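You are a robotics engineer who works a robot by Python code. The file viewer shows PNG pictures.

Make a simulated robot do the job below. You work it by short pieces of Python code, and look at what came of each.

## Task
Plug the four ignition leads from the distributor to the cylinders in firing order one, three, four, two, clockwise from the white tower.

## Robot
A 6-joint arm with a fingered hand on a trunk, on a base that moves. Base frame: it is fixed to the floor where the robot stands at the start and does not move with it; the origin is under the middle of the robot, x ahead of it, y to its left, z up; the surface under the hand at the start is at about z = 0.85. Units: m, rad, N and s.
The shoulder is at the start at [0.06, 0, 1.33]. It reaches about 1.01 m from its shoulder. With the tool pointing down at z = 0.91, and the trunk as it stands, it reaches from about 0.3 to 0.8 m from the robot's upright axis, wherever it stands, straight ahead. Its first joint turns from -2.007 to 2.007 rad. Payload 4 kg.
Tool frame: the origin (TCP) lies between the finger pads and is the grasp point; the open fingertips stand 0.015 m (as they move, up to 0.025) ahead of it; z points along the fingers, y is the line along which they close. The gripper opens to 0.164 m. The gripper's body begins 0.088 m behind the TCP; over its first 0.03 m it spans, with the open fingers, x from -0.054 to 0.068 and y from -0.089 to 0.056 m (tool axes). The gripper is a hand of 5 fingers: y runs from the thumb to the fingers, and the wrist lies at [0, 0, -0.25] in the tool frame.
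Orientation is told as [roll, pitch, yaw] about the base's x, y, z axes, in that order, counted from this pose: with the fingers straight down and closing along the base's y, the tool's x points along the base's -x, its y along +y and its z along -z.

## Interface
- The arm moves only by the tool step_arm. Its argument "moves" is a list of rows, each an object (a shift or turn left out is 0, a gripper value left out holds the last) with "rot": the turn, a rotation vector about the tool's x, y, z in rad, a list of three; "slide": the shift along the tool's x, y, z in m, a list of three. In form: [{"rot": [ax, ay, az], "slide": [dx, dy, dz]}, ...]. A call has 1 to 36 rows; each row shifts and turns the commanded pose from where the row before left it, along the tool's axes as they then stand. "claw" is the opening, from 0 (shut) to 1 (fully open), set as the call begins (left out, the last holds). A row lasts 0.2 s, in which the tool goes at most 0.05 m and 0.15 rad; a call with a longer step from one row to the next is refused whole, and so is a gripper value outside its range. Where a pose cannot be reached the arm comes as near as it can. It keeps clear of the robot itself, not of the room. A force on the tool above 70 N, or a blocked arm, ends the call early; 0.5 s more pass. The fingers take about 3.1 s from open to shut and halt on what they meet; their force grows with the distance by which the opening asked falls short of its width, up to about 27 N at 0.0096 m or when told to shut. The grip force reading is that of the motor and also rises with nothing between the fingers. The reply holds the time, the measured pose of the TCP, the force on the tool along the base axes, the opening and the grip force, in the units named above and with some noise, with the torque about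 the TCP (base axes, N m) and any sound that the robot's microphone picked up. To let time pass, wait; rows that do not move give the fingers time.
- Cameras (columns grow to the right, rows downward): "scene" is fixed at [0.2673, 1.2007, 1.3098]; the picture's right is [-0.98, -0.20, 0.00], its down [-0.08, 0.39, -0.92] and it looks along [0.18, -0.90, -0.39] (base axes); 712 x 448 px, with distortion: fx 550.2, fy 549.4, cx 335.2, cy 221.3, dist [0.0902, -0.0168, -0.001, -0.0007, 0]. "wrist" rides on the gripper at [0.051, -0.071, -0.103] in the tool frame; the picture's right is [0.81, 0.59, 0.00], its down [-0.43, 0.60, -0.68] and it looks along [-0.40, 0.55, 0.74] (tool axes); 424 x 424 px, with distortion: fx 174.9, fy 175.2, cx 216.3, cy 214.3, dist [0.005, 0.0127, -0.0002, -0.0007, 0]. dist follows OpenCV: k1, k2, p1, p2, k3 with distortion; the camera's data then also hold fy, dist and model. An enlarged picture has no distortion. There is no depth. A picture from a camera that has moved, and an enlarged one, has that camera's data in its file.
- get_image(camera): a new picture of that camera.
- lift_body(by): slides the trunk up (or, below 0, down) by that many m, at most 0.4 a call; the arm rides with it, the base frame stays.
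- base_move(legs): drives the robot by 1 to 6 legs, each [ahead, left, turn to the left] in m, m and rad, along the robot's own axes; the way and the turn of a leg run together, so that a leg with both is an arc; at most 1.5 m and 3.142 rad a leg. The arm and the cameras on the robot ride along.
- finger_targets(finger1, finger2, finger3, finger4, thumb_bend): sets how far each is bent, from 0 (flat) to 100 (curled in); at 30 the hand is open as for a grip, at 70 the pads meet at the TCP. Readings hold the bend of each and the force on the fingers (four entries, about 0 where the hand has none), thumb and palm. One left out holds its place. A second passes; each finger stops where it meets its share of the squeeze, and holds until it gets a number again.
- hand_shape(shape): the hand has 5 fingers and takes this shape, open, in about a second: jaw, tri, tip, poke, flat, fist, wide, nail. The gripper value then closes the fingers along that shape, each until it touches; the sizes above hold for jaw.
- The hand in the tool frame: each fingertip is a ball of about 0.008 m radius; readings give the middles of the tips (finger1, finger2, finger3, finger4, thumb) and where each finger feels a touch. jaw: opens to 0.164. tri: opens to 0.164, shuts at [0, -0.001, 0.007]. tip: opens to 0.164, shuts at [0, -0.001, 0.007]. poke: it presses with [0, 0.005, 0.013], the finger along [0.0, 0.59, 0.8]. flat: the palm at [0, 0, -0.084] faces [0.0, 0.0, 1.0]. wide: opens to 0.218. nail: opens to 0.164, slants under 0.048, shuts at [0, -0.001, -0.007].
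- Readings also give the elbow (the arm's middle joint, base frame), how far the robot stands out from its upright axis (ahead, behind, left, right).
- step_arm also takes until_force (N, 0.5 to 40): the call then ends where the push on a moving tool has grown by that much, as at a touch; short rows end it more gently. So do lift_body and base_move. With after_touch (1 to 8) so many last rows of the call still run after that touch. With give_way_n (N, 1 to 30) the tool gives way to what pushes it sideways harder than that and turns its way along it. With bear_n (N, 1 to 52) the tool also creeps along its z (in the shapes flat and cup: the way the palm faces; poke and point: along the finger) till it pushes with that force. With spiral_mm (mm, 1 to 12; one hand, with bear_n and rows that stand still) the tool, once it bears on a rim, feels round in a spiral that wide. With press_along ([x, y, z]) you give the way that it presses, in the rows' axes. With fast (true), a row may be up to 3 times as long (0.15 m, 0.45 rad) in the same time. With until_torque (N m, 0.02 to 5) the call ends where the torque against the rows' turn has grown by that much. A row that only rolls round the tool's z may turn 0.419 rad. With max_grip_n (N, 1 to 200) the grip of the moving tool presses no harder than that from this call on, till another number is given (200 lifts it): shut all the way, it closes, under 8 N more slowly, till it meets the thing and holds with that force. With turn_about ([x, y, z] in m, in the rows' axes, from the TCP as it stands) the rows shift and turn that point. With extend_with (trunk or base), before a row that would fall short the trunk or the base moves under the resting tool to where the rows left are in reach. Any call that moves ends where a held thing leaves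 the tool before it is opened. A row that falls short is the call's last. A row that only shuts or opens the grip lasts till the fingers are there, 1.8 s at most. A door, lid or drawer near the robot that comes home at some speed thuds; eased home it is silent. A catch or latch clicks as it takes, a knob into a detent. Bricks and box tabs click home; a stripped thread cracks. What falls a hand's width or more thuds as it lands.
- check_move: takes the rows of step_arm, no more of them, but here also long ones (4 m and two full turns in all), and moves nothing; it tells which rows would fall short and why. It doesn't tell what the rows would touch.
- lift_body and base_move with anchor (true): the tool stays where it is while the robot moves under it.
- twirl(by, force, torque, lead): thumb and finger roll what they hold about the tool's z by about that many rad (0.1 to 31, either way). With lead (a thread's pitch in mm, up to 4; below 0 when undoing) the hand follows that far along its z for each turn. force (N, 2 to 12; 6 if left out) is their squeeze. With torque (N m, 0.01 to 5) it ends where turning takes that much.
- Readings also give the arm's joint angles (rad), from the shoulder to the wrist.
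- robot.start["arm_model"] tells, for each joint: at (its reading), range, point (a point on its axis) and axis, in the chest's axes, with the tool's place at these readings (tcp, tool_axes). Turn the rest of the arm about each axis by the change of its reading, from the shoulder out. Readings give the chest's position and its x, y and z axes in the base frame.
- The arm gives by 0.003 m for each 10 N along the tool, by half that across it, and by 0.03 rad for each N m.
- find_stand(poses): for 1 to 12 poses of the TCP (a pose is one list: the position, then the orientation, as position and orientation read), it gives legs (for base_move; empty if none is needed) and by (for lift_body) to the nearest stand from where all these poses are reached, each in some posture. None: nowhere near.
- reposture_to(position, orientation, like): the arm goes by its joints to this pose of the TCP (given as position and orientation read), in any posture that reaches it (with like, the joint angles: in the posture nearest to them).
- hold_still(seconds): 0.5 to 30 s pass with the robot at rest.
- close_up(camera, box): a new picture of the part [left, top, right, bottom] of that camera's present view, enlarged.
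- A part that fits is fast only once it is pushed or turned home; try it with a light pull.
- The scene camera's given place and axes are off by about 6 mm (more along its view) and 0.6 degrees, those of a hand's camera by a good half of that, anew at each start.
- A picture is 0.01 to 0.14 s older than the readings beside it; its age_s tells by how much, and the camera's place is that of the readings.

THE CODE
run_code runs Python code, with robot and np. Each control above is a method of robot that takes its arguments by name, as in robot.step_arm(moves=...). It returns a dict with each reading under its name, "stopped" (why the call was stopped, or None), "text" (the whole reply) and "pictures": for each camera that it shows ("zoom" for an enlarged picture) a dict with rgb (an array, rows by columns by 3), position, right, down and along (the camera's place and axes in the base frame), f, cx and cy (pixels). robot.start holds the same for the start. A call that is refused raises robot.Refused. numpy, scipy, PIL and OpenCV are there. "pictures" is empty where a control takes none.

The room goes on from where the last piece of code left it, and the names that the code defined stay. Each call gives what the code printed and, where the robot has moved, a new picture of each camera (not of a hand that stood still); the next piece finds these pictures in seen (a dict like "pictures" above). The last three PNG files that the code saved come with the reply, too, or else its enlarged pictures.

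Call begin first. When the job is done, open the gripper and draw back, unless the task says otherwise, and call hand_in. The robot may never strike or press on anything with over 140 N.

Request:
begin()

```text
The code runs in /workdir/runs/start0.
clock: 0.0
position: [0.5048, -0.0641, 1.1602]
orientation: [0.001, 0.003, 0.001]
ft_force: [-0.4, -0.3, -0.8]
torque: [0.01, 0.04, 0.02]
gripper_width: 0.164
grasp_force: 0.1
shape: jaw
bend: [30.0, 30.0, 30.0, 30.0, 30.0]
finger forces: [0.0, 0.1, 0.0, 0.0, 0.1, 0.0]
fingertips: [[0.0847, -0.0284, 0.0068], [0.0525, 0.0734, 0.007], [-0.0531, 0.0722, 0.0068], [-0.0856, -0.0279, 0.0072], [0.0003, -0.0899, 0.0068]]
joint angles: [0.145, 0.258, 0.0, 2.07, 0.0, 0.813, -1.716]
elbow: [0.1887, -0.0179, 1.66]
trunk travel left (down, up): [-0.858, 0.132]
robot x, y, heading: [-0.0007, -0.0015, -0.004]
stands out: [0.602, 0.308, 0.308, 0.308]
chest position: [0.0011, 0.0014, 1.3311]
chest axes: [[1.0, 0.0, -0.0012], [0.0, 1.0, -0.0006], [0.0012, 0.0006, 1.0]]
at 0 s; pictures: scene, wrist
```

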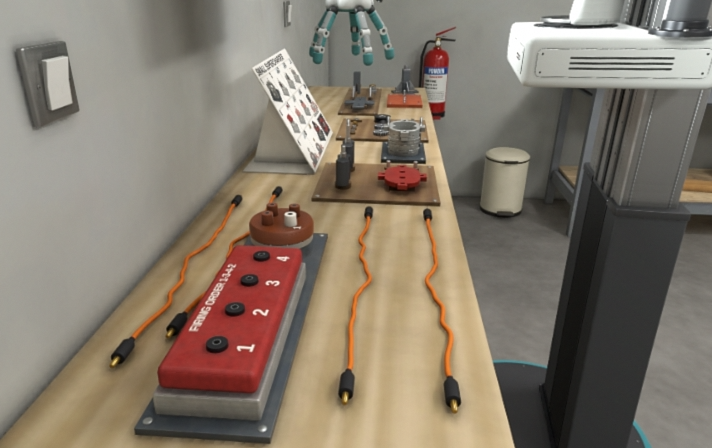

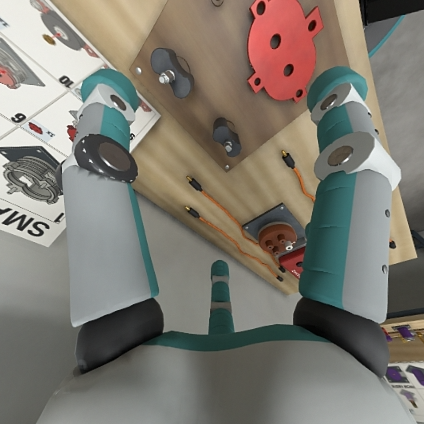

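```python
print({k:v for k,v in robot.start.items() if k not in ('pictures','text')})
for c,p in robot.start['pictures'].items(): print(c,{k:v for k,v in p.items() if k!='rgb'})
from PIL import Image
r=robot.close_up(camera='scene',box=[200,170,360,290]); Image.fromarray(r['pictures']['zoom']['rgb']).save('a.png')
print({k:v for k,v in r['pictures']['zoom'].items() if k!='rgb'}, r['pictures']['zoom']['rgb'].shape)
r=robot.close_up(camera='scene',box=[90,230,330,448]); Image.fromarray(r['pictures']['zoom']['rgb']).save('b.png')
r=robot.close_up(camera='scene',box=[310,340,490,440]); Image.fromarray(r['pictures']['zoom']['rgb']).save('c.png')
```

```text
{'stopped': None, 'clock': 0.0, 'position': [0.5048, -0.0641, 1.1602], 'orientation': [0.001, 0.003, 0.001], 'ft_force': [-0.4, -0.3, -0.8], 'torque': [0.01, 0.04, 0.02], 'gripper_width': 0.164, 'grasp_force': 0.1, 'shape': 'jaw', 'bend': [30.0, 30.0, 30.0, 30.0, 30.0], 'finger forces': [0.0, 0.1, 0.0, 0.0, 0.1, 0.0], 'fingertips': [[0.0847, -0.0284, 0.0068], [0.0525, 0.0734, 0.007], [-0.0531, 0.0722, 0.0068], [-0.0856, -0.0279, 0.0072], [0.0003, -0.0899, 0.0068]], 'joint angles': [0.145, 0.258, 0.0, 2.07, 0.0, 0.813, -1.716], 'elbow': [0.1887, -0.0179, 1.66], 'trunk travel left (down, up)': [-0.858, 0.132], 'robot x, y, heading': [-0.0007, -0.0015, -0.004], 'stands out': [0.602, 0.308, 0.308, 0.308], 'chest position': [0.0011, 0.0014, 1.3311], 'chest axes': [[1.0, 0.0, -0.0012], [0.0, 1.0, -0.0006], [0.0012, 0.0006, 1.0]], 'arm_model': {'at': [0.14504, 0.25848, 0.0, 2.07014, -0.00017, 0.8128, -1.71566], 'range': [[-1.95477, 1.95477], [-0.31416, 2.70526], [0.0, 0.0], [0.03491, 2.56563], [-2.86234, 2.86234], [-1.41372, 1.41372], [-3.00197, 3.00197]], 'point': [[0.0586, -0.0008, -0.0996], [0.0585, -0.0009, 0.0004], [0.0851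, -0.0048, 0.1027], [0.1846, -0.0195, 0.3316], [0.3041, -0.0369, 0.2711], [0.5019, -0.0657, 0.0824], [0.502, -0.0656, 0.0124]], 'axis': [[0.0012, 0.0006, -1.0], [0.1445, 0.9895, 0.0008], [0.0, 0.0, 0.0], [0.1445, 0.9895, 0.0008], [0.7194, -0.1045, -0.6867], [0.1444, 0.9895, 0.0006], [0.0012, 0.0005, -1.0]], 'slides': [False, False, False, False, False, False, False], 'tcp': [0.5022, -0.0656, -0.1677], 'tool_axes': [[-1.0, 0.0001, -0.0012], [0.0001, 1.0, 0.0005], [0.0012, 0.0005, -1.0]]}}
scene {'position': array([0.2673, 1.2007, 1.3098]), 'right': array([-0.98  , -0.1989,  0.    ]), 'down': array([-0.0783,  0.386 , -0.9192]), 'along': array([ 0.1829, -0.9008, -0.3938]), 'f': 550.2, 'cx': 335.2, 'cy': 221.3, 'fy': 549.4, 'dist': array([ 0.0902, -0.0168, -0.001 , -0.0007,  0.    ]), 'model': 'radial', 'age_s': 0.044}
wrist {'position': array([ 0.4527, -0.136 ,  1.2644]), 'right': array([-8.084e-01,  5.887e-01, -1.000e-04]), 'down': array([0.4339, 0.596 , 0.6756]), 'along': array([ 0.3977,  0.5461, -0.7372]), 'f': 174.9, 'cx': 216.3, 'cy': 214.3, 'fy': 175.2, 'dist': array([ 0.005 ,  0.0127, -0.0002, -0.0007,  0.    ]), 'model': 'radial', 'age_s': 0.04}
{'position': array([0.2673, 1.2007, 1.3098]), 'right': array([-0.98  , -0.1989,  0.    ]), 'down': array([-0.0783,  0.386 , -0.9192]), 'along': array([ 0.1829, -0.9008, -0.3938]), 'f': 2057.9, 'cx': 560.9, 'cy': 191.8, 'age_s': 0.044} (449, 712, 3)
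at 0 s; pictures: a.png, b.png, c.png
```

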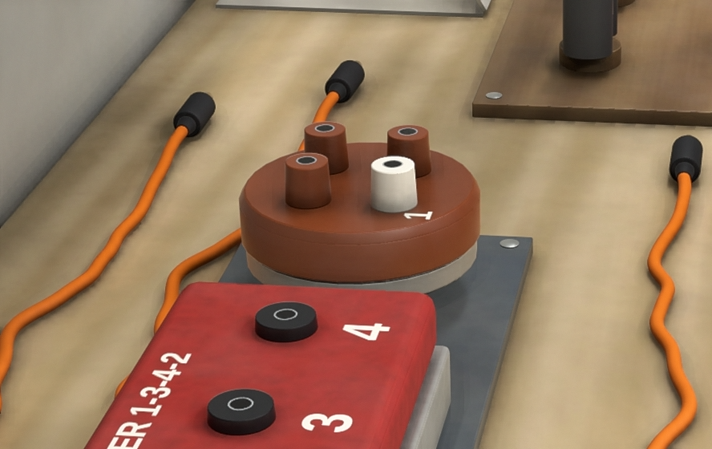

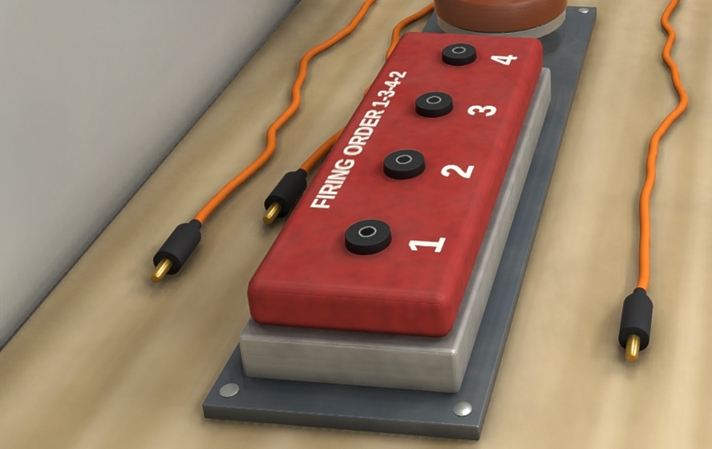

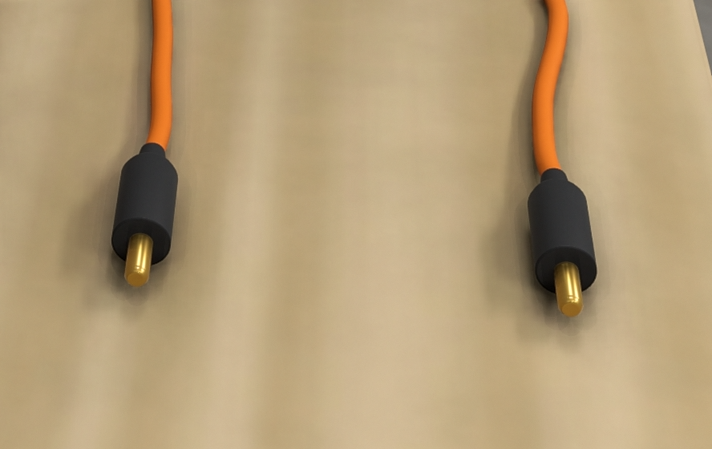

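```python
import cv2, numpy as np
from scipy.spatial.transform import Rotation as Rot
from PIL import Image, ImageDraw
np.set_printoptions(precision=4,suppress=True,linewidth=160)
def ray(p,u,v):
    fy=p.get('fy',p['f'])
    if p.get('dist') is not None:
        K=np.array([[p['f'],0,p['cx']],[0,fy,p['cy']],[0,0,1.]])
        x,y=cv2.undistortPoints(np.array([[[u,v]]],float),K,np.array(p['dist'],float))[0,0]
    else: x,y=(u-p['cx'])/p['f'],(v-p['cy'])/fy
    d=np.array(p['right'])*x+np.array(p['down'])*y+np.array(p['along'])
    return np.array(p['position']),d/np.linalg.norm(d)
def onz(p,u,v,z):
    o,d=ray(p,u,v); return o+d*(z-o[2])/d[2]
def proj(p,X):
    X=np.atleast_2d(X)-p['position']
    c=np.stack([X@p['right'],X@p['down'],X@p['along']],1)
    fy=p.get('fy',p['f'])
    K=np.array([[p['f'],0,p['cx']],[0,fy,p['cy']],[0,0,1.]])
    D=np.array(p['dist'],float) if p.get('dist') is not None else np.zeros(5)
    return cv2.projectPoints(c,np.zeros(3),np.zeros(3),K,D)[0][:,0]
def tri(rays):
    A=np.zeros((3,3));b=np.zeros(3)
    for o,d in rays:
        M=np.eye(3)-np.outer(d,d);A+=M;b+=M@o
    X=np.linalg.solve(A,b)
    return X,[float(np.linalg.norm(np.cross(X-o,d))) for o,d in rays]
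S0=robot.start['pictures']['scene'];W0=robot.start['pictures']['wrist']
for n,(u,v) in dict(A1=(122,352),A2=(236,201),B1=(177,324),B2=(277,192),C1=(346,385),C2=(368,212),D1=(452,393),D2=(428,215)).items():
    print(n,onz(S0,u,v,0.857))
for n,(u,v) in dict(c1=(217,341),c2=(235,307),c3=(250,279),c4=(261,254),tw=(290,213)).items():
    print(n,onz(S0,u,v,0.92))
print(onz(S0,135,432,.855),onz(S0,271,440,.855),onz(S0,327,235,.855))
print('edge',onz(S0,507,448,.85),onz(S0,440,170,.85),'wall',onz(S0,0,440,.85),onz(S0,240,170,.85))
print(tri([ray(S0,290,213),ray(W0,288,246)]))
print(tri([ray(S0,368,212),ray(W0,288,160)]))
print(tri([ray(S0,277,192),ray(W0,195,183)]))
r=robot.close_up(camera='wrist',box=[170,140,330,300]); Image.fromarray(r['pictures']['zoom']['rgb']).save('a.png')
r=robot.close_up(camera='scene',box=[340,180,460,250]); Image.fromarray(r['pictures']['zoom']['rgb']).save('b.png')
r=robot.close_up(camera='scene',box=[290,0,410,80]); Image.fromarray(r['pictures']['zoom']['rgb']).save('c.png')
```

```text
A1 [0.6671 0.6543 0.857 ]
A2 [0.7225 0.0947 0.857 ]
B1 [0.6264 0.5803 0.857 ]
B2 [0.6488 0.0186 0.857 ]
C1 [0.3629 0.6631 0.857 ]
C2 [0.4179 0.1003 0.857 ]
D1 [0.2358 0.6509 0.857 ]
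D2 [0.2896 0.0918 0.857 ]
c1 [0.5138 0.6909 0.92  ]
c2 [0.5203 0.616  0.92  ]
c3 [0.5266 0.5408 0.92  ]
c4 [0.5369 0.4609 0.92  ]
tw [0.5387 0.2873 0.92  ]
[0.5764 0.7789 0.855 ] [0.4269 0.7631 0.855 ] [0.4807 0.2313 0.855 ]
edge [0.178  0.7169 0.85  ] [ 0.2736 -0.2524  0.85  ] wall [0.7151 0.8084 0.85  ] [ 0.8028 -0.145   0.85  ]
(array([0.5269, 0.3338, 0.9406]), [0.0021139661418278456, 0.002113966141827947])
(array([0.4198, 0.1183, 0.8642]), [0.004350459505074476, 0.00435045950507454])
(array([0.6455, 0.035 , 0.8643]), [0.0022143971146357626, 0.0022143971146356945])
at 0 s; pictures: a.png, b.png, c.png
```

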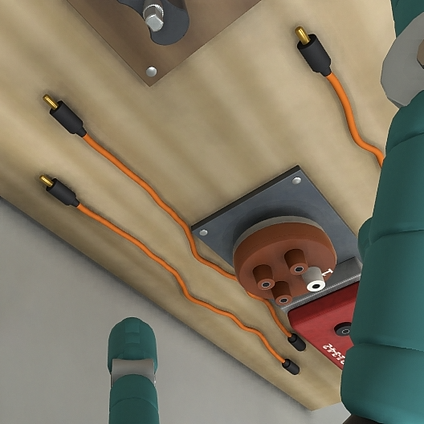

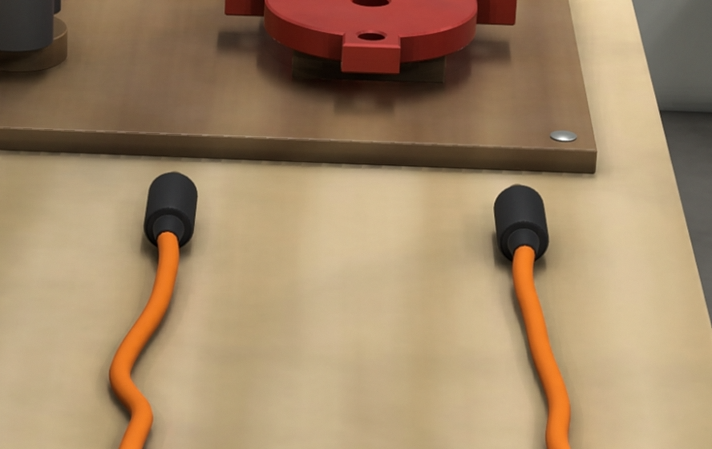

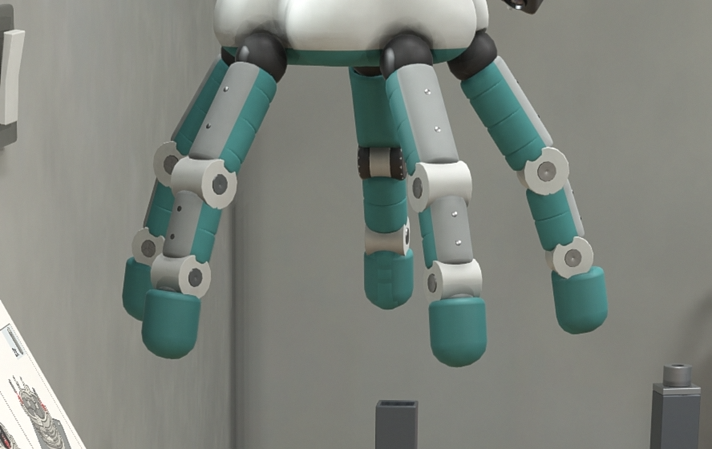

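```python
AM=robot.start['arm_model']
R0=np.diag([-1.,1,-1])
def Rof(o): return Rot.from_euler('xyz',o).as_matrix()@R0
def oof(R): return Rot.from_matrix(R@R0.T).as_euler('xyz')
def show(r,keys=('clock','position','orientation','ft_force','torque','gripper_width','grasp_force','stopped')):
    print({k:r.get(k) for k in keys})
for sh in ['tip','tri','nail','poke','fist','tip']:
    r=robot.hand_shape(shape=sh)
    print(sh,r['bend'],r['fingertips'],r['gripper_width'])
    if sh in('tip','poke','fist'):
        z=robot.close_up(camera='scene',box=[280,0,420,88]); Image.fromarray(z['pictures']['zoom']['rgb']).save(sh+'.png')
print(r['text'])
```

```text
tip [0.0, 30.0, 30.0, 0.0, 26.0] [[0.1122, -0.0373, -0.011], [0.0525, 0.0734, 0.007], [-0.0531, 0.0722, 0.0068], [-0.112, -0.0376, -0.0112], [0.0003, -0.0899, 0.0068]] 0.164
tri [0.0, 30.0, 30.0, 0.0, 26.0] [[0.1117, -0.0362, -0.01], [0.0525, 0.0734, 0.007], [-0.0531, 0.0722, 0.0068], [-0.1114, -0.0357, -0.0102], [0.0003, -0.0899, 0.0068]] 0.164
nail [0.0, 30.0, 30.0, 0.0, 26.0] [[0.1117, -0.0362, -0.01], [0.0525, 0.0734, 0.007], [-0.0531, 0.0722, 0.0068], [-0.1114, -0.0357, -0.0102], [0.0003, -0.0899, 0.0068]] 0.164
poke [76.0, 75.0, 76.0, 76.0, 80.0] [[0.0242, -0.0081, -0.0295], [0.0139, 0.021, -0.0291], [-0.0148, 0.0193, -0.0298], [-0.0255, -0.0081, -0.0314], [0.0003, 0.0041, 0.0046]] 0.0
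fist [79.0, 80.0, 82.0, 83.0, 92.0] [[0.0007, 0.0001, -0.0121], [-0.0052, 0.0043, -0.0159], [-0.0035, -0.0134, -0.0151], [0.0148, -0.0156, -0.0181], [-0.0002, 0.0184, -0.0311]] 0.0
tip [18.0, 37.0, 40.0, 21.0, 30.0] [[0.0985, -0.0322, 0.0004], [0.0406, 0.0613, 0.0114], [-0.0428, 0.0545, 0.0117], [-0.0939, -0.0342, 0.0036], [0.0001, -0.0825, 0.0094]] 0.1617
clock: 6.8
position: [0.5045, -0.0644, 1.1603]
orientation: [-0.001, 0.003, 0.001]
ft_force: [0.3, -0.7, 0.5]
torque: [0.01, 0.03, 0.01]
gripper_width: 0.1617
grasp_force: 0.1
shape: tip
bend: [18.0, 37.0, 40.0, 21.0, 30.0]
finger forces: [0.0, 0.0, 0.0, 0.0, 0.0, 0.1]
fingertips: [[0.0985, -0.0322, 0.0004], [0.0406, 0.0613, 0.0114], [-0.0428, 0.0545, 0.0117], [-0.0939, -0.0342, 0.0036], [0.0001, -0.0825, 0.0094]]
joint angles: [0.145, 0.258, 0.0, 2.07, -0.002, 0.815, -1.716]
elbow: [0.1873, -0.0166, 1.6607]
trunk travel left (down, up): [-0.858, 0.132]
robot x, y, heading: [-0.0007, -0.0015, -0.004]
stands out: [0.612, 0.308, 0.308, 0.308]
chest position: [0.0012, 0.0013, 1.3311]
chest axes: [[1.0, 0.0, -0.0012], [0.0, 1.0, -0.0006], [0.0012, 0.0006, 1.0]]
at 7 s; pictures: scene, wrist, poke.png, fist.png, tip.png
```

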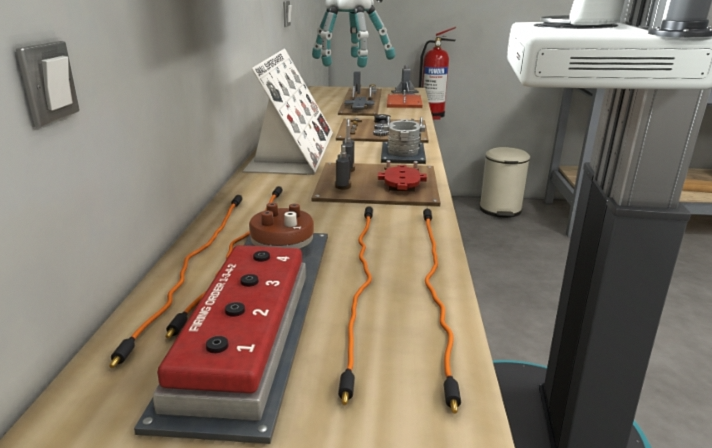

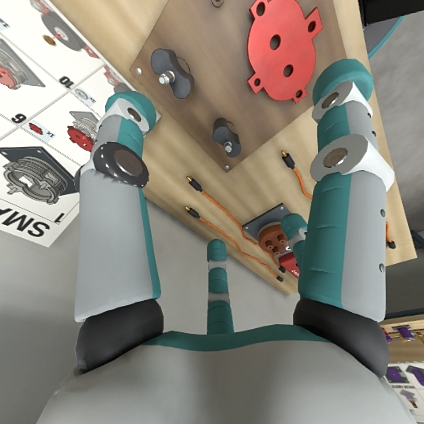

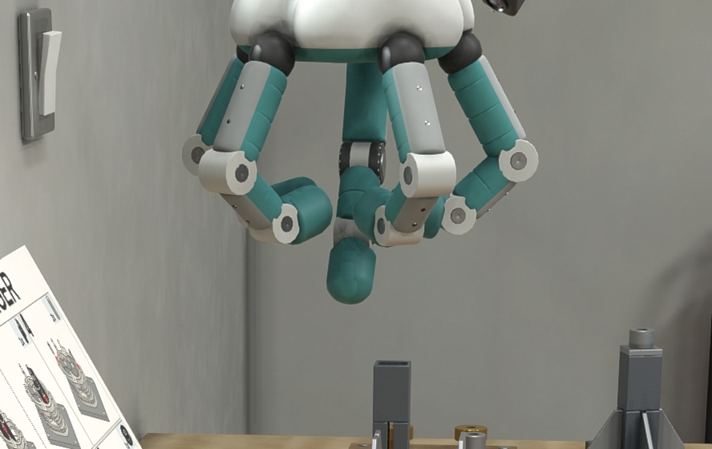

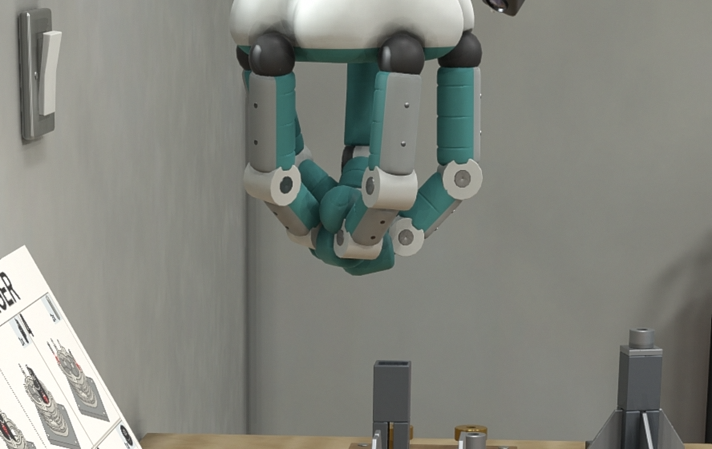

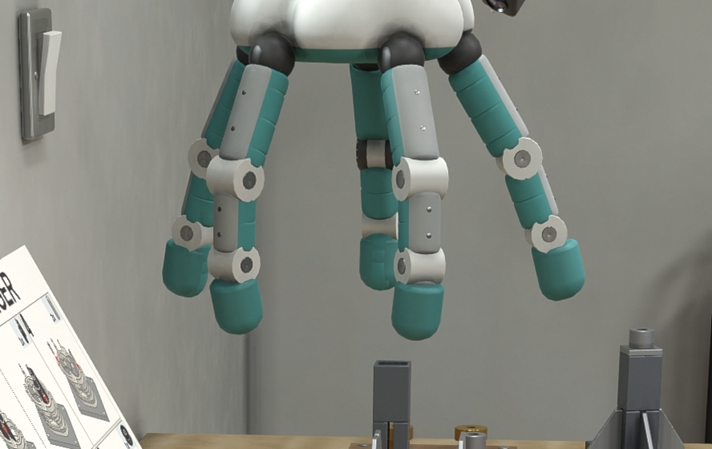

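```python
def ft(r): 
    print(r['shape'],'w',r['gripper_width'],'F',r['grasp_force'],'bend',r['bend'],'ff',r['finger forces']);print('   ',r['fingertips'])
Z=[{}]
for sh in ['tip','nail','jaw']:
    r=robot.hand_shape(shape=sh)
    for c in [0.4,0.2,0.1,0.0]:
        r=robot.step_arm(moves=[{'slide':[0,0,0]}]*8,claw=c); print(c,end=' '); ft(r)
        if c==0.1:
            z=robot.close_up(camera='scene',box=[280,0,420,88]); Image.fromarray(z['pictures']['zoom']['rgb']).save(sh+'.png')
    r=robot.step_arm(moves=[{'slide':[0,0,0]}]*8,claw=0.6)
```

```text
0.4 tip w 0.0661 F 0.2 bend [0.0, 54.0, 54.0, 0.0, 54.0] ff [0.0, 0.0, 0.0, 0.1, 0.0, 0.1]
    [[0.1129, -0.0357, -0.0111], [0.0234, 0.0327, 0.0065], [-0.0231, 0.0321, 0.006], [-0.1128, -0.0362, -0.0117], [0.0006, -0.0405, 0.0058]]
0.2 tip w 0.0331 F 0.1 bend [0.0, 62.0, 63.0, 0.0, 62.0] ff [0.0, 0.0, 0.0, 0.1, 0.0, 0.0]
    [[0.1129, -0.0357, -0.0111], [0.0134, 0.0187, 0.0056], [-0.0141, 0.0192, 0.0069], [-0.1136, -0.0373, -0.0107], [0.0, -0.0234, 0.0059]]
0.1 tip w 0.0172 F 0.1 bend [0.0, 66.0, 66.0, 0.0, 66.0] ff [0.1, 0.0, 0.0, 0.0, 0.0, 0.0]
    [[0.1118, -0.0366, -0.0114], [0.008, 0.0131, 0.0058], [-0.0087, 0.0126, 0.0059], [-0.1136, -0.0373, -0.0107], [0.0003, -0.0156, 0.0058]]
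0.0 tip w 0.0001 F 26.6 bend [26.0, 68.0, 68.0, 26.0, 70.0] ff [0.0, 0.1, 0.0, 0.0, 0.1, 0.0]
    [[0.0902, -0.0303, 0.0041], [0.005, 0.0019, 0.0098], [-0.0058, 0.0017, 0.0107], [-0.0899, -0.0292, 0.0051], [0.0004, -0.0048, 0.0051]]
0.4 nail w 0.0657 F 0.0 bend [0.0, 55.0, 55.0, 0.0, 50.0] ff [0.1, 0.0, 0.1, 0.0, 0.0, 0.0]
    [[0.1126, -0.0362, -0.0109], [0.0241, 0.0333, 0.0035], [-0.0244, 0.0332, 0.0037], [-0.1137, -0.0378, -0.011], [-0.0001, -0.0407, 0.0036]]
0.2 nail w 0.0333 F 0.1 bend [0.0, 68.0, 68.0, 0.0, 56.0] ff [0.1, 0.0, 0.0, 0.2, 0.0, 0.0]
    [[0.1129, -0.0361, -0.011], [0.0143, 0.0199, -0.0075], [-0.0137, 0.0193, -0.0084], [-0.1118, -0.0351, -0.0094], [0.0006, -0.0249, -0.0081]]
0.1 nail w 0.0164 F 0.1 bend [0.0, 72.0, 72.0, 0.0, 60.0] ff [0.0, 0.0, 0.1, 0.0, 0.0, 0.0]
    [[0.1129, -0.0361, -0.011], [0.01, 0.0129, -0.0062], [-0.0105, 0.0131, -0.0068], [-0.1108, -0.0371, -0.0087], [-0.0002, -0.0164, -0.0079]]
0.0 nail w 0.0001 F 27.2 bend [27.0, 75.0, 75.0, 28.0, 90.0] ff [0.0, 0.0, 0.0, 0.0, 0.0, 0.0]
    [[0.0889, -0.0283, 0.0045], [0.0046, 0.0051, -0.0068], [-0.0058, 0.0041, -0.0077], [-0.0878, -0.0296, 0.0049], [0.0004, -0.0059, -0.0081]]
0.4 jaw w 0.0656 F 0.1 bend [54.0, 54.0, 54.0, 54.0, 54.0] ff [0.1, 0.0, 0.1, 0.1, 0.1, 0.0]
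    [[0.0387, -0.0134, 0.0066], [0.0241, 0.0332, 0.0072], [-0.0248, 0.0342, 0.0077], [-0.0383, -0.013, 0.0064], [-0.0003, -0.0403, 0.0061]]
0.2 jaw w 0.032 F 0.1 bend [62.0, 62.0, 62.0, 62.0, 62.0] ff [0.0, 0.0, 0.0, 0.1, 0.0, 0.1]
    [[0.0233, -0.008, 0.007], [0.0141, 0.0185, 0.0076], [-0.0134, 0.0202, 0.0069], [-0.0232, -0.0077, 0.0078], [0.0008, -0.0245, 0.0075]]
0.1 jaw w 0.0158 F 0.0 bend [66.0, 66.0, 66.0, 66.0, 66.0] ff [0.0, 0.0, 0.0, 0.0, 0.0, 0.0]
    [[0.0147, -0.0053, 0.0071], [0.0092, 0.0128, 0.0062], [-0.009, 0.0127, 0.0069], [-0.0152, -0.0053, 0.0055], [0.0, -0.0162, 0.0063]]
0.0 jaw w 0.0001 F 27.2 bend [67.0, 68.0, 68.0, 68.0, 70.0] ff [0.0, 0.0, 0.0, 0.1, 0.0, 0.0]
    [[0.0072, -0.0028, 0.0112], [0.0046, 0.007, 0.0094], [-0.004, 0.0057, 0.0097], [-0.0083, -0.0022, 0.0089], [-0.0003, -0.0063, 0.0074]]
at 52 s; pictures: scene, wrist, tip.png, nail.png, jaw.png
```

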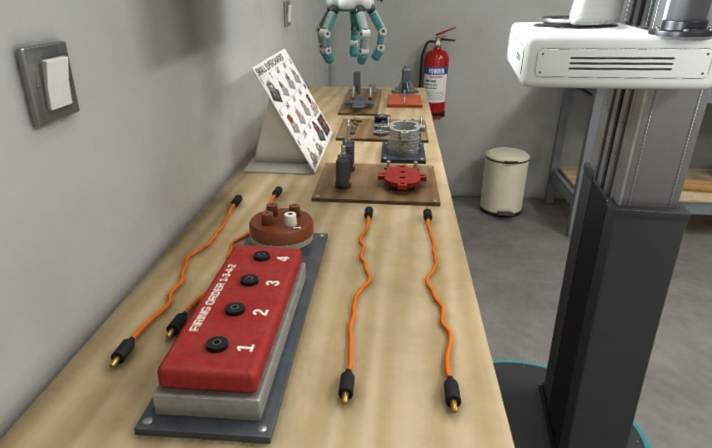

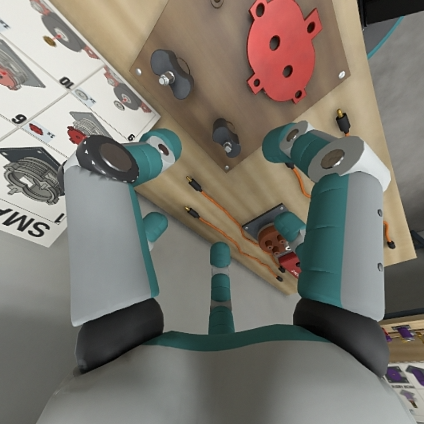

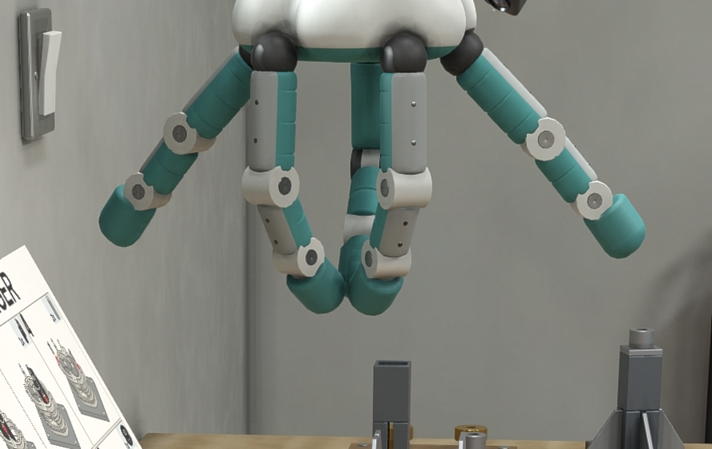

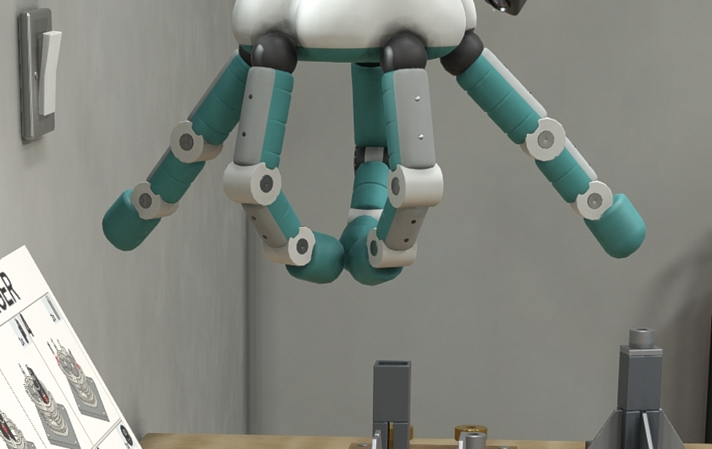

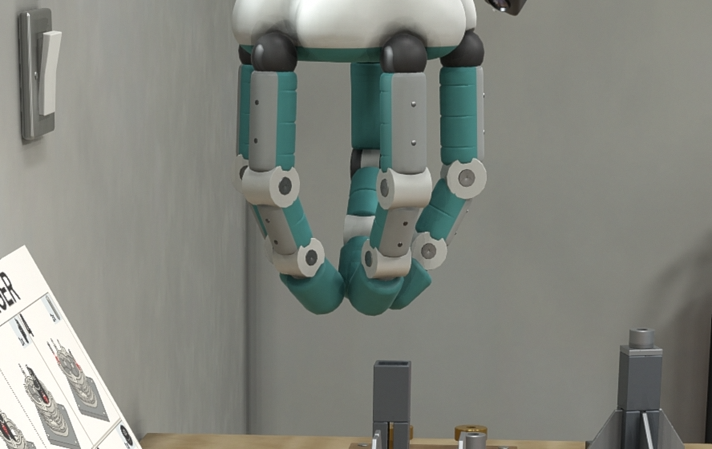

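```python
r=robot.finger_targets(finger1=40,finger2=40,finger3=40,finger4=40,thumb_bend=40); ft(r)
for b in [50,60,65,70,75,80,90,100]:
    r=robot.finger_targets(thumb_bend=b); print(b,r['bend'],r['fingertips'][4],r['finger forces'])
z=robot.close_up(camera='scene',box=[280,0,420,88]); Image.fromarray(z['pictures']['zoom']['rgb']).save('a.png')
r=robot.finger_targets(thumb_bend=40)
r=robot.finger_targets(thumb_bend=40)
for b in [50,60,65,70,75,80,90,100]:
    r=robot.finger_targets(finger1=b); print(b,r['bend'],r['fingertips'][0],r['finger forces'])
z=robot.close_up(camera='scene',box=[280,0,420,88]); Image.fromarray(z['pictures']['zoom']['rgb']).save('b.png')
print(r['text'])
```

```text
fingers w 0.0667 F 0.2 bend [40.0, 40.0, 40.0, 40.0, 40.0] ff [0.0, 0.0, 0.0, 0.0, 0.0, 0.0]
    [[0.0663, -0.0208, 0.0067], [0.0416, 0.0559, 0.0059], [-0.0399, 0.0563, 0.0074], [-0.0657, -0.021, 0.0066], [0.0001, -0.0695, 0.007]]
50 [40.0, 40.0, 40.0, 40.0, 50.0] [-0.0013, -0.0502, 0.0066] [0.0, 0.0, 0.1, 0.0, 0.2, 0.0]
60 [40.0, 40.0, 40.0, 40.0, 60.0] [-0.0003, -0.0288, 0.0052] [0.0, 0.1, 0.1, 0.0, 0.0, 0.1]
65 [40.0, 40.0, 40.0, 40.0, 65.0] [-0.0002, -0.0183, 0.0069] [0.0, 0.1, 0.1, 0.1, 0.0, 0.0]
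70 [40.0, 40.0, 40.0, 40.0, 70.0] [0.0005, -0.0076, 0.0064] [0.0, 0.1, 0.0, 0.1, 0.1, 0.0]
75 [40.0, 40.0, 40.0, 40.0, 74.0] [-0.0002, 0.001, 0.0017] [0.0, 0.0, 0.0, 0.0, 0.0, 0.0]
80 [40.0, 40.0, 40.0, 40.0, 79.0] [-0.0002, 0.0079, -0.0064] [0.0, 0.1, 0.0, 0.1, 0.0, 0.1]
90 [40.0, 40.0, 40.0, 40.0, 94.0] [0.0001, 0.0213, -0.0247] [0.0, 0.1, 0.0, 0.0, 0.1, 0.1]
100 [40.0, 40.0, 40.0, 40.0, 100.0] [0.0005, 0.028, -0.041] [0.1, 0.1, 0.0, 0.0, 0.1, 0.0]
50 [50.0, 40.0, 40.0, 40.0, 40.0] [0.0469, -0.0148, 0.0072] [0.1, 0.0, 0.0, 0.0, 0.0, 0.0]
60 [59.0, 40.0, 40.0, 40.0, 41.0] [0.0273, -0.009, 0.0072] [0.1, 0.0, 0.0, 0.0, 0.0, 0.1]
65 [65.0, 40.0, 40.0, 40.0, 41.0] [0.0186, -0.0061, 0.0071] [0.0, 0.0, 0.1, 0.0, 0.1, 0.0]
70 [70.0, 40.0, 40.0, 40.0, 41.0] [0.0087, -0.0032, 0.0064] [0.0, 0.0, 0.0, 0.0, 0.1, 0.0]
75 [75.0, 40.0, 40.0, 40.0, 41.0] [-0.0012, 0.0, 0.0006] [0.0, 0.0, 0.1, 0.0, 0.1, 0.1]
80 [80.0, 40.0, 40.0, 40.0, 41.0] [-0.0081, 0.0021, -0.0085] [0.1, 0.0, 0.0, 0.0, 0.0, 0.0]
90 [90.0, 40.0, 40.0, 40.0, 41.0] [-0.0162, 0.0052, -0.0256] [0.0, 0.0, 0.1, 0.0, 0.1, 0.0]
100 [100.0, 40.0, 40.0, 40.0, 41.0] [-0.0199, 0.0071, -0.0466] [0.1, 0.0, 0.1, 0.1, 0.0, 0.0]
clock: 70.8
position: [0.5041, -0.0649, 1.1626]
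orientation: [-0.001, 0.003, 0.001]
ft_force: [-0.1, 0.0, 0.0]
mean force: [-0.11, 0.11, 0.03]
torque: [0.0, 0.0, 0.0]
gripper_width: 0.08
grasp_force: 0.0
shape: fingers
bend: [100.0, 40.0, 40.0, 40.0, 41.0]
finger forces: [0.1, 0.0, 0.1, 0.1, 0.0, 0.0]
fingertips: [[-0.0199, 0.0071, -0.0466], [0.0416, 0.0559, 0.0059], [-0.0399, 0.0563, 0.0074], [-0.0657, -0.021, 0.0066], [-0.0006, -0.0702, 0.0074]]
joint angles: [0.147, 0.257, 0.0, 2.072, -0.002, 0.815, -1.716]
elbow: [0.188, -0.0194, 1.659]
trunk travel left (down, up): [-0.858, 0.132]
robot x, y, heading: [-0.0007, -0.0015, -0.004]
stands out: [0.592, 0.308, 0.308, 0.308]
chest position: [0.0011, 0.0014, 1.3311]
chest axes: [[1.0, 0.0, -0.0012], [0.0, 1.0, -0.0006], [0.0012, 0.0006, 1.0]]
at 71 s; pictures: scene, wrist, a.png, b.png
```

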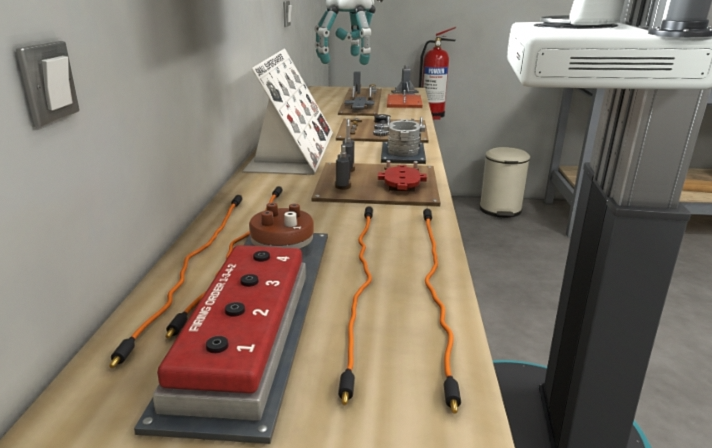

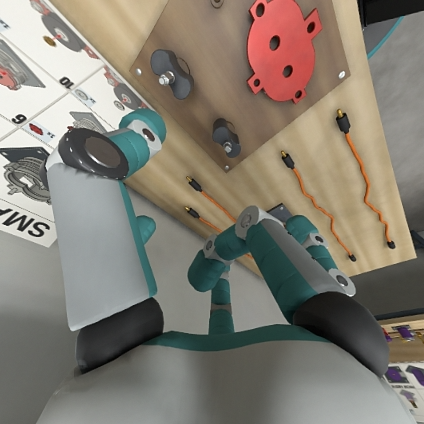

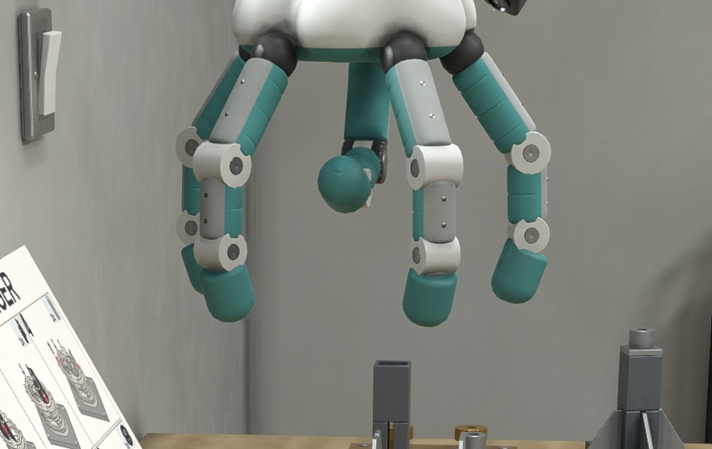

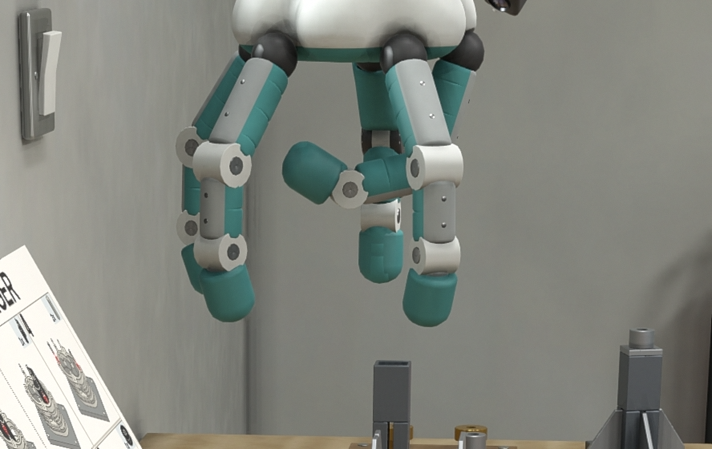

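```python
from scipy.optimize import least_squares
AT=np.array(AM['at']);RNG=np.array(AM['range']);PT=np.array(AM['point']);AX=np.array(AM['axis'])
JI=[0,1,3,4,5,6]
def fk(q):
    R=np.eye(3);t=np.zeros(3);pts=[]
    for i in JI:
        pts.append(R@PT[i]+t)
        Ri=Rot.from_rotvec(AX[i]/np.linalg.norm(AX[i])*(q[i]-AT[i])).as_matrix()
        t=R@(PT[i]-Ri@PT[i])+t;R=R@Ri
    return R@np.array(AM['tcp'])+t,R@np.array(AM['tool_axes']).T,pts
def ik(p,R,chest,q0,heading=0):
    H=Rot.from_euler('z',heading).as_matrix()
    pl=H.T@(np.array(p)-chest);Rl=H.T@R
    def f(x):
        q=np.zeros(7);q[JI]=x;a,b,_=fk(q)
        return np.r_[a-pl,0.3*Rot.from_matrix(Rl.T@b).as_rotvec()]
    s=least_squares(f,np.array(q0)[JI],method='lm');q=np.zeros(7);q[JI]=s.x
    return q,np.linalg.norm(s.fun)
def margin(q): return min(min(q[i]-RNG[i,0],RNG[i,1]-q[i]) for i in JI)
def Rz(a): return Rot.from_euler('z',a).as_matrix()
def unit(v): v=np.array(v,float); return v/np.linalg.norm(v)
def frame(z,m,maz):
    # tool z given; m = world direction of tool azimuth maz (deg)
    z=unit(z);m=unit(m-z*(m@z));n=np.cross(z,m)
    return np.stack([m,n,z],1)@Rz(-np.radians(maz))
UP=np.array([0,0,1.])
def Rpick(d,maz,phi=45):
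    d=unit([d[0],d[1],0]);s,c=np.sin(np.radians(phi)),np.cos(np.radians(phi))
    return frame(s*d-c*UP,c*d+s*UP,maz)
def Rins(h,maz,phi=45):
    # h: horizontal direction from the socket to the hand
    h=unit([h[0],h[1],0]);s,c=np.sin(np.radians(phi)),np.cos(np.radians(phi))
    return frame(-s*UP-c*h,-c*UP+s*h,maz)
P=dict(A1=([.667,.654,.86],[-.1,1]),A2=([.72,.1,.86],[.1,-1]),B2=([.645,.035,.86],[.1,-1]),C1=([.363,.663,.86],[-.1,1]),C2=([.42,.11,.86],[.1,-1]),D1=([.236,.65,.86],[-.1,1]),D2=([.29,.1,.86],[.1,-1]))
for ch in ([-.04,.38,1.33],[-.04,.38,1.45],[-.1,.38,1.45]):
    ch=np.array(ch);print('chest',ch)
    for n,(p,d) in P.items():
        q,e=ik(p,Rpick(d,-54),ch,AT);print(n,q,round(e,4),round(margin(q),2))
    for p in ([.53,.32,.96],[.51,.7,.96]):
      for h in ([0,-1],[-1,-1],[-1,0],[-1,1],[0,1]):
        q,e=ik(p,Rins(h,-54),ch,AT);print(p,h,q,round(e,4),round(margin(q),2))
```

```text
chest [-0.04  0.38  1.33]
A1 [-0.1471  1.5906  0.      0.7348  0.9613  1.0374  0.38  ] 0.0 0.38
A2 [ 0.1502  1.6927  0.      0.5256 -0.9813  0.9701 -1.8441] 0.0 0.44
B2 [ 0.2701  1.4518  0.      1.0369 -1.2397  0.7725 -1.5776] 0.0 0.64
C1 [-0.2893  1.1456  0.      1.9929  1.7564  0.7844 -0.6227] 0.0 0.57
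C2 [ 0.239   1.1513  0.      1.9461 -1.8658  0.7723 -0.6897] 0.0 0.62
D1 [-0.3833  1.1669  0.      2.2851  2.1074  0.9105 -1.0075] 0.0 0.28
D2 [ 0.3874  1.1543  0.      2.2427 -2.2434  0.9271 -0.3468] 0.0 0.32
[0.53, 0.32, 0.96] [0, -1] [ 0.4326  1.0651  0.      1.5535  0.8099  1.0875 -3.2311] 0.0 -0.23
[0.53, 0.32, 0.96] [-1, -1] [ 0.445   0.8917  0.      2.0225  1.6756  0.7335 -3.4467] 0.0 -0.44
[0.53, 0.32, 0.96] [-1, 0] [ 0.1755  0.8318  0.      2.2757 -0.1809 -0.7508 -0.6206] 0.0 0.29
[0.53, 0.32, 0.96] [-1, 1] [-0.1687  0.8623  0.      2.1299  1.0938 -0.7072 -0.8181] 0.0 0.44
[0.53, 0.32, 0.96] [0, 1] [-0.2257  1.006   0.      1.7    -1.0003  0.9599  1.986 ] 0.0 0.45
[0.51, 0.7, 0.96] [0, -1] [-0.2851  0.9882  0.      1.7459  1.4266  0.7553 -3.1802] 0.0 -0.18
[0.51, 0.7, 0.96] [-1, -1] [-0.4906  0.881   0.      2.0608 -0.3749 -0.5954 -0.5248] 0.0 0.5
[0.51, 0.7, 0.96] [-1, 0] [-0.7953  0.9131  0.      1.956   1.0559 -0.6185 -0.9669] 0.0 0.61
[0.51, 0.7, 0.96] [-1, 1] [-0.883   1.0897  0.      1.4962  2.122  -0.9713 -1.319 ] 0.0 0.44
[0.51, 0.7, 0.96] [0, 1] [-0.7915  1.4044  0.      0.8186 -0.52    1.5423  1.9195] 0.0 -0.13
chest [-0.04  0.38  1.45]
A1 [-0.1527  2.0169  0.      0.206   0.9222  1.0481  0.4753] 0.0234 0.17
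A2 [ 0.1614  2.008   0.      0.206  -0.9904  0.8966 -1.8497] 0.0368 0.17
B2 [ 0.2702  1.9074  0.      0.4572 -1.1272  0.8194 -1.7384] 0.0 0.42
C1 [-0.2892  1.4852  0.      1.6967  1.7984  0.7933 -0.6825] 0.0 0.62
C2 [ 0.2393  1.4886  0.      1.6505 -1.9063  0.7852 -0.6332] 0.0 0.63
D1 [-0.3832  1.5191  0.      1.9703  2.1316  0.93   -1.0476] 0.0 0.48
D2 [ 0.3878  1.5056  0.      1.9322  4.0163  0.9529 -6.591 ] 0.0 -3.59
[0.53, 0.32, 0.96] [0, -1] [ 0.4328  1.3654  0.      1.3295  0.841   1.0358 -3.2955] 0.0 -0.29
[0.53, 0.32, 0.96] [-1, -1] [ 0.4453  1.2227  0.      1.8089  1.8015  0.7532 -3.6179] 0.0 -0.62
[0.53, 0.32, 0.96] [-1, 0] [ 0.1757  1.1979  0.      2.0475 -0.1593 -0.8867 -0.6526] 0.0 0.52
[0.53, 0.32, 0.96] [-1, 1] [-0.1686  1.2067  0.      1.9119  0.9744 -0.772  -0.6569] 0.0 0.64
[0.53, 0.32, 0.96] [0, 1] [-0.2259  1.3111  0.      1.4846  2.085  -0.9136 -1.0602] 0.0 0.5
[0.51, 0.7, 0.96] [0, -1] [-0.285   1.2956  0.      1.5324  1.5268  0.7465 -3.3173] 0.0 -0.32
[0.51, 0.7, 0.96] [-1, -1] [-0.4906  1.2165  0.      1.846  -0.3209 -0.7089 -0.5926] 0.0 0.7
[0.51, 0.7, 0.96] [-1, 0] [-0.7954  1.2371  0.      1.744   0.9322 -0.6797 -0.8117] 0.0 0.73
[0.51, 0.7, 0.96] [-1, 1] [-0.8831  1.3895  0.      1.267   2.0788 -0.9356 -1.2442] 0.0 0.48
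[0.51, 0.7, 0.96] [0, 1] [-0.7918  1.883   0.      0.206  -0.5222  1.6497  1.8531] 0.0043 -0.24
chest [-0.1   0.38  1.45]
A1 [-0.1495  1.9866  0.      0.2059  0.9168  0.9898  0.4965] 0.0644 0.17
A2 [ 0.16    1.98    0.      0.2059 -0.9836  0.8384 -1.871 ] 0.0793 0.17
B2 [ 0.2586  2.0092  0.      0.2059 -1.0186  0.8345 -1.9003] 0.036 0.17
C1 [-0.2499  1.5064  0.      1.5311  1.6151  0.7749 -0.4796] 0.0 0.64
C2 [ 0.2079  1.5177  0.      1.474  -1.726   0.7516 -0.84  ] 0.0 0.66
D1 [-0.3107  1.4903  0.      1.8588  1.9679  0.8475 -0.8991] 0.0 0.57
D2 [ 0.3186  1.485   0.      1.8137  1.0241 -0.859  -3.5814] 0.0 -0.58
[0.53, 0.32, 0.96] [0, -1] [ 0.3921  1.474   0.      1.0587  0.8057  1.1311 -3.1451] 0.0 -0.14
[0.53, 0.32, 0.96] [-1, -1] [ 0.3918  1.2645  0.      1.6351  1.7127  0.7194 -3.4271] 0.0 -0.43
[0.53, 0.32, 0.96] [-1, 0] [ 0.1494  1.209   0.      1.8926 -0.155  -0.7448 -0.6206] 0.0 0.67
[0.53, 0.32, 0.96] [-1, 1] [-0.1462  1.2384  0.      1.7381  1.0861 -0.6968 -0.8371] 0.0 0.72
[0.53, 0.32, 0.96] [0, 1] [-0.2028  1.401   0.      1.2375  2.1631 -0.9882 -1.2305] 0.0 0.43
[0.51, 0.7, 0.96] [0, -1] [-0.2554  1.377   0.      1.2999  1.3437  0.7782 -3.1026] 0.0 -0.1
[0.51, 0.7, 0.96] [-1, -1] [-0.4303  1.2527  0.      1.6807 -0.4556 -0.5926 -0.4988] 0.0 0.82
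[0.51, 0.7, 0.96] [-1, 0] [-0.7084  1.2751  0.      1.5996  0.9476 -0.602  -0.937 ] 0.0 0.81
[0.51, 0.7, 0.96] [-1, 1] [-0.8078  1.4716  0.      1.0652  2.1028 -0.9613 -1.3959] 0.0 0.45
[0.51, 0.7, 0.96] [0, 1] [-0.7357  1.8589  0.      0.206  -0.5575  1.5799  1.7983] 0.0349 -0.17
at 71 s; pictures: none, as the robot has not moved
```

```python
r=robot.hand_shape(shape='tip')
r=robot.step_arm(moves=[{'slide':[0,0,0]}]*4,claw=1.0)
r=robot.base_move(legs=[[-0.04,0.38,0]]); print(r['text'])
```

```text
clock: 75.2
position: [0.4634, 0.3114, 1.1621]
orientation: [-0.006, 0.002, -0.009]
ft_force: [-0.3, -0.3, 0.3]
torque: [0.01, 0.01, -0.01]
gripper_width: 0.1629
grasp_force: 0.0
shape: tip
bend: [0.0, 30.0, 30.0, 0.0, 30.0]
finger forces: [0.0, 0.1, 0.0, 0.0, 0.1, 0.0]
fingertips: [[0.1125, -0.0371, -0.0108], [0.0529, 0.0731, 0.0058], [-0.0525, 0.0731, 0.0072], [-0.1134, -0.0372, -0.0112], [0.0002, -0.09, 0.0059]]
joint angles: [0.15, 0.255, 0.0, 2.072, 0.0, 0.815, -1.721]
elbow: [0.1479, 0.3568, 1.6615]
trunk travel left (down, up): [-0.858, 0.132]
robot x, y, heading: [-0.0353, 0.3785, -0.011]
stands out: [0.629, 0.309, 0.309, 0.308]
chest position: [-0.0387, 0.383, 1.3303]
chest axes: [[1.0, -0.0083, -0.0007], [0.0083, 1.0, -0.0029], [0.0007, 0.0029, 1.0]]
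at 75 s; pictures: scene, wrist
```

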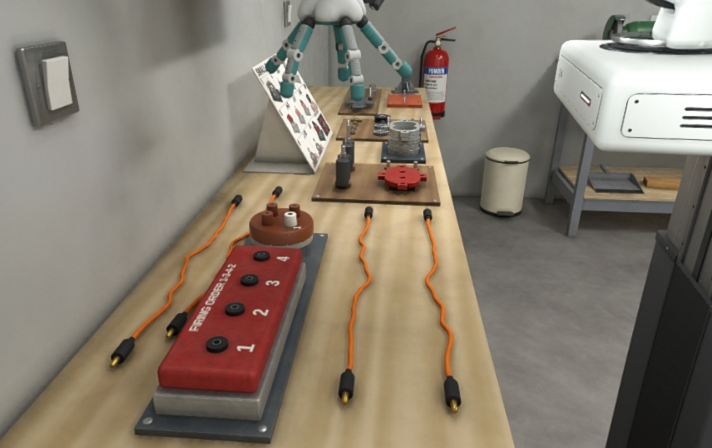

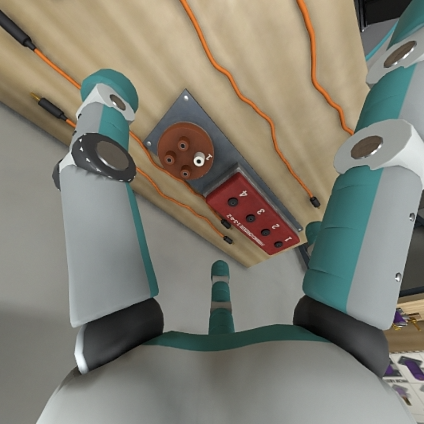

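```python
ST={'r':r}
def upd(r):
    ST['r']=r
    if r.get('stopped'): print('STOPPED:',r['stopped'])
    for l in r['text'].split('\n'):
        if any(w in l.lower() for w in ('sound','click','thud','heard','short')): print('>>',l)
    return r
def pose(n=1):
    ps=[];os=[]
    for i in range(n):
        r=robot.hold_still(seconds=0.5);ST['r']=r;ps.append(r['position']);os.append(Rof(r['orientation']))
    return np.mean(ps,0),Rot.from_matrix(np.array(os)).mean().as_matrix()
def cur(): r=ST['r']; return np.array(r['position']),Rof(r['orientation'])
def rows_to(p0,Ra,p1,Rb,step=0.03,astep=0.1,piv=None):
    piv=np.zeros(3) if piv is None else np.array(piv)
    rv=Rot.from_matrix(Ra.T@Rb).as_rotvec()
    n=max(1,int(np.ceil(max(np.linalg.norm(p1-p0)/step,np.linalg.norm(rv)/astep))))
    a=p0+Ra@piv;b=p1+Rb@piv
    rows=[];pp,RR=p0,Ra
    for i in range(1,n+1):
        Ri=Ra@Rot.from_rotvec(rv*i/n).as_matrix();pi=a+(b-a)*i/n-Ri@piv
        rows.append({'rot':(rv/n).tolist(),'slide':(RR.T@(pi-pp)).tolist()});pp,RR=pi,Ri
    return rows
def qpath(p1,Rb,n=12,start=None):
    p0,Ra=cur() if start is None else start[:2];r=ST['r'];q=np.array(r['joint angles']) if start is None else start[2]
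    rv=Rot.from_matrix(Ra.T@Rb).as_rotvec();ch=np.array(r['chest position']);hd=np.arctan2(r['chest axes'][0][1],r['chest axes'][0][0])
    mm=9;me=0;jump=0;w=9
    for i in range(1,n+1):
        q2,e=ik(p0+(p1-p0)*i/n,Ra@Rot.from_rotvec(rv*i/n).as_matrix(),ch,q,hd)
        jump=max(jump,np.abs(q2-q).max());q=q2;mm=min(mm,margin(q));me=max(me,e);w=min(w,abs(q[5]))
    return q,dict(margin=round(mm,2),err=round(me,4),jump=round(jump,2),wmin=round(w,2))
def goto(p1,Rb=None,step=0.03,astep=0.1,fix=0,check=True,**kw):
    p0,Ra=cur();p1=np.array(p1,float)
    if Rb is None: Rb=Ra
    if check and (np.linalg.norm(p1-p0)>0.04 or Rot.from_matrix(Ra.T@Rb).magnitude()>0.1):
        q,inf=qpath(p1,Rb)
        if inf['margin']<0.0 or inf['err']>0.003: raise RuntimeError(('path bad',q,inf))
    rows=rows_to(p0,Ra,p1,Rb,step,astep)
    for i in range(0,len(rows),34):
        r=upd(robot.step_arm(moves=rows[i:i+34],**kw))
        if r['stopped']: return r
    for k in range(fix):
        p0,Ra=pose(2)
        r=upd(robot.step_arm(moves=rows_to(p0,Ra,p1,Rb)))
    return r
def err(p1,Rb):
    p,R=cur(); return p-p1,Rot.from_matrix(R@Rb.T).as_rotvec()
def save(p,n): Image.fromarray(p['rgb']).save(n)
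def zoom(cam,u,v,h,name=None,asp=None):
    W,H=(712,448) if cam=='scene' else (424,424)
    hw=h*W/H
    u=min(max(u,hw),W-hw);v=min(max(v,h),H-h)
    r=robot.close_up(camera=cam,box=[int(round(u-hw)),int(round(v-h)),int(round(u+hw)),int(round(v+h))]);ST['r']={**ST['r'],**r} if 'position' in r else ST['r']
    p=r['pictures']['zoom']
    if name: save(p,name)
    return p
CAMP=np.array([0.051,-0.071,-0.103]);CAMA=unit([-0.3977,0.5461,0.7372])
def look(target,dist,Rt):
    return np.array(target)-Rt@(CAMP+CAMA*dist)
# camera straight down over the distributor; hand leans
Rt=Rpick([-0.6,0.8],-54,0)
print(Rt)
Rt=R0.copy()
p=look([0.54,0.31,0.94],0.27,Rt);print(p,qpath(p,Rt))
r=goto(p,Rt);print(err(p,Rt));print(r.keys())
z=zoom('wrist',216,214,60,'a.png');print({k:v for k,v in z.items() if k!='rgb'})
```

```text
[[ 0.2945  0.9556  0.    ]
 [ 0.9556 -0.2945  0.    ]
 [ 0.      0.     -1.    ]]
[0.4836 0.2335 1.0361] (array([ 0.3008,  0.5967,  0.    ,  1.9576, -0.0017,  0.5881, -1.8785]), {'margin': np.float64(0.5), 'err': np.float64(0.0), 'jump': np.float64(0.03), 'wmin': np.float64(0.59)})
(array([ 0.0003,  0.0011, -0.0001]), array([ 0.004, -0.001,  0.001]))
dict_keys(['stopped', 'text', 'clock', 'position', 'orientation', 'ft_force', 'torque', 'gripper_width', 'grasp_force', 'shape', 'bend', 'finger forces', 'fingertips', 'joint angles', 'elbow', "joints allow a turn about the tool's z of", 'trunk travel left (down, up)', 'robot x, y, heading', 'stands out', 'chest position', 'chest axes', 'pictures'])
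{'position': array([0.4315, 0.1609, 1.1403]), 'right': array([-0.8093,  0.5874,  0.0023]), 'down': array([0.4321, 0.5927, 0.6796]), 'along': array([ 0.3979,  0.551 , -0.7336]), 'f': 618.6, 'cx': 212.8, 'cy': 212.9, 'age_s': 0.052}
at 77 s; pictures: scene, wrist, a.png
```

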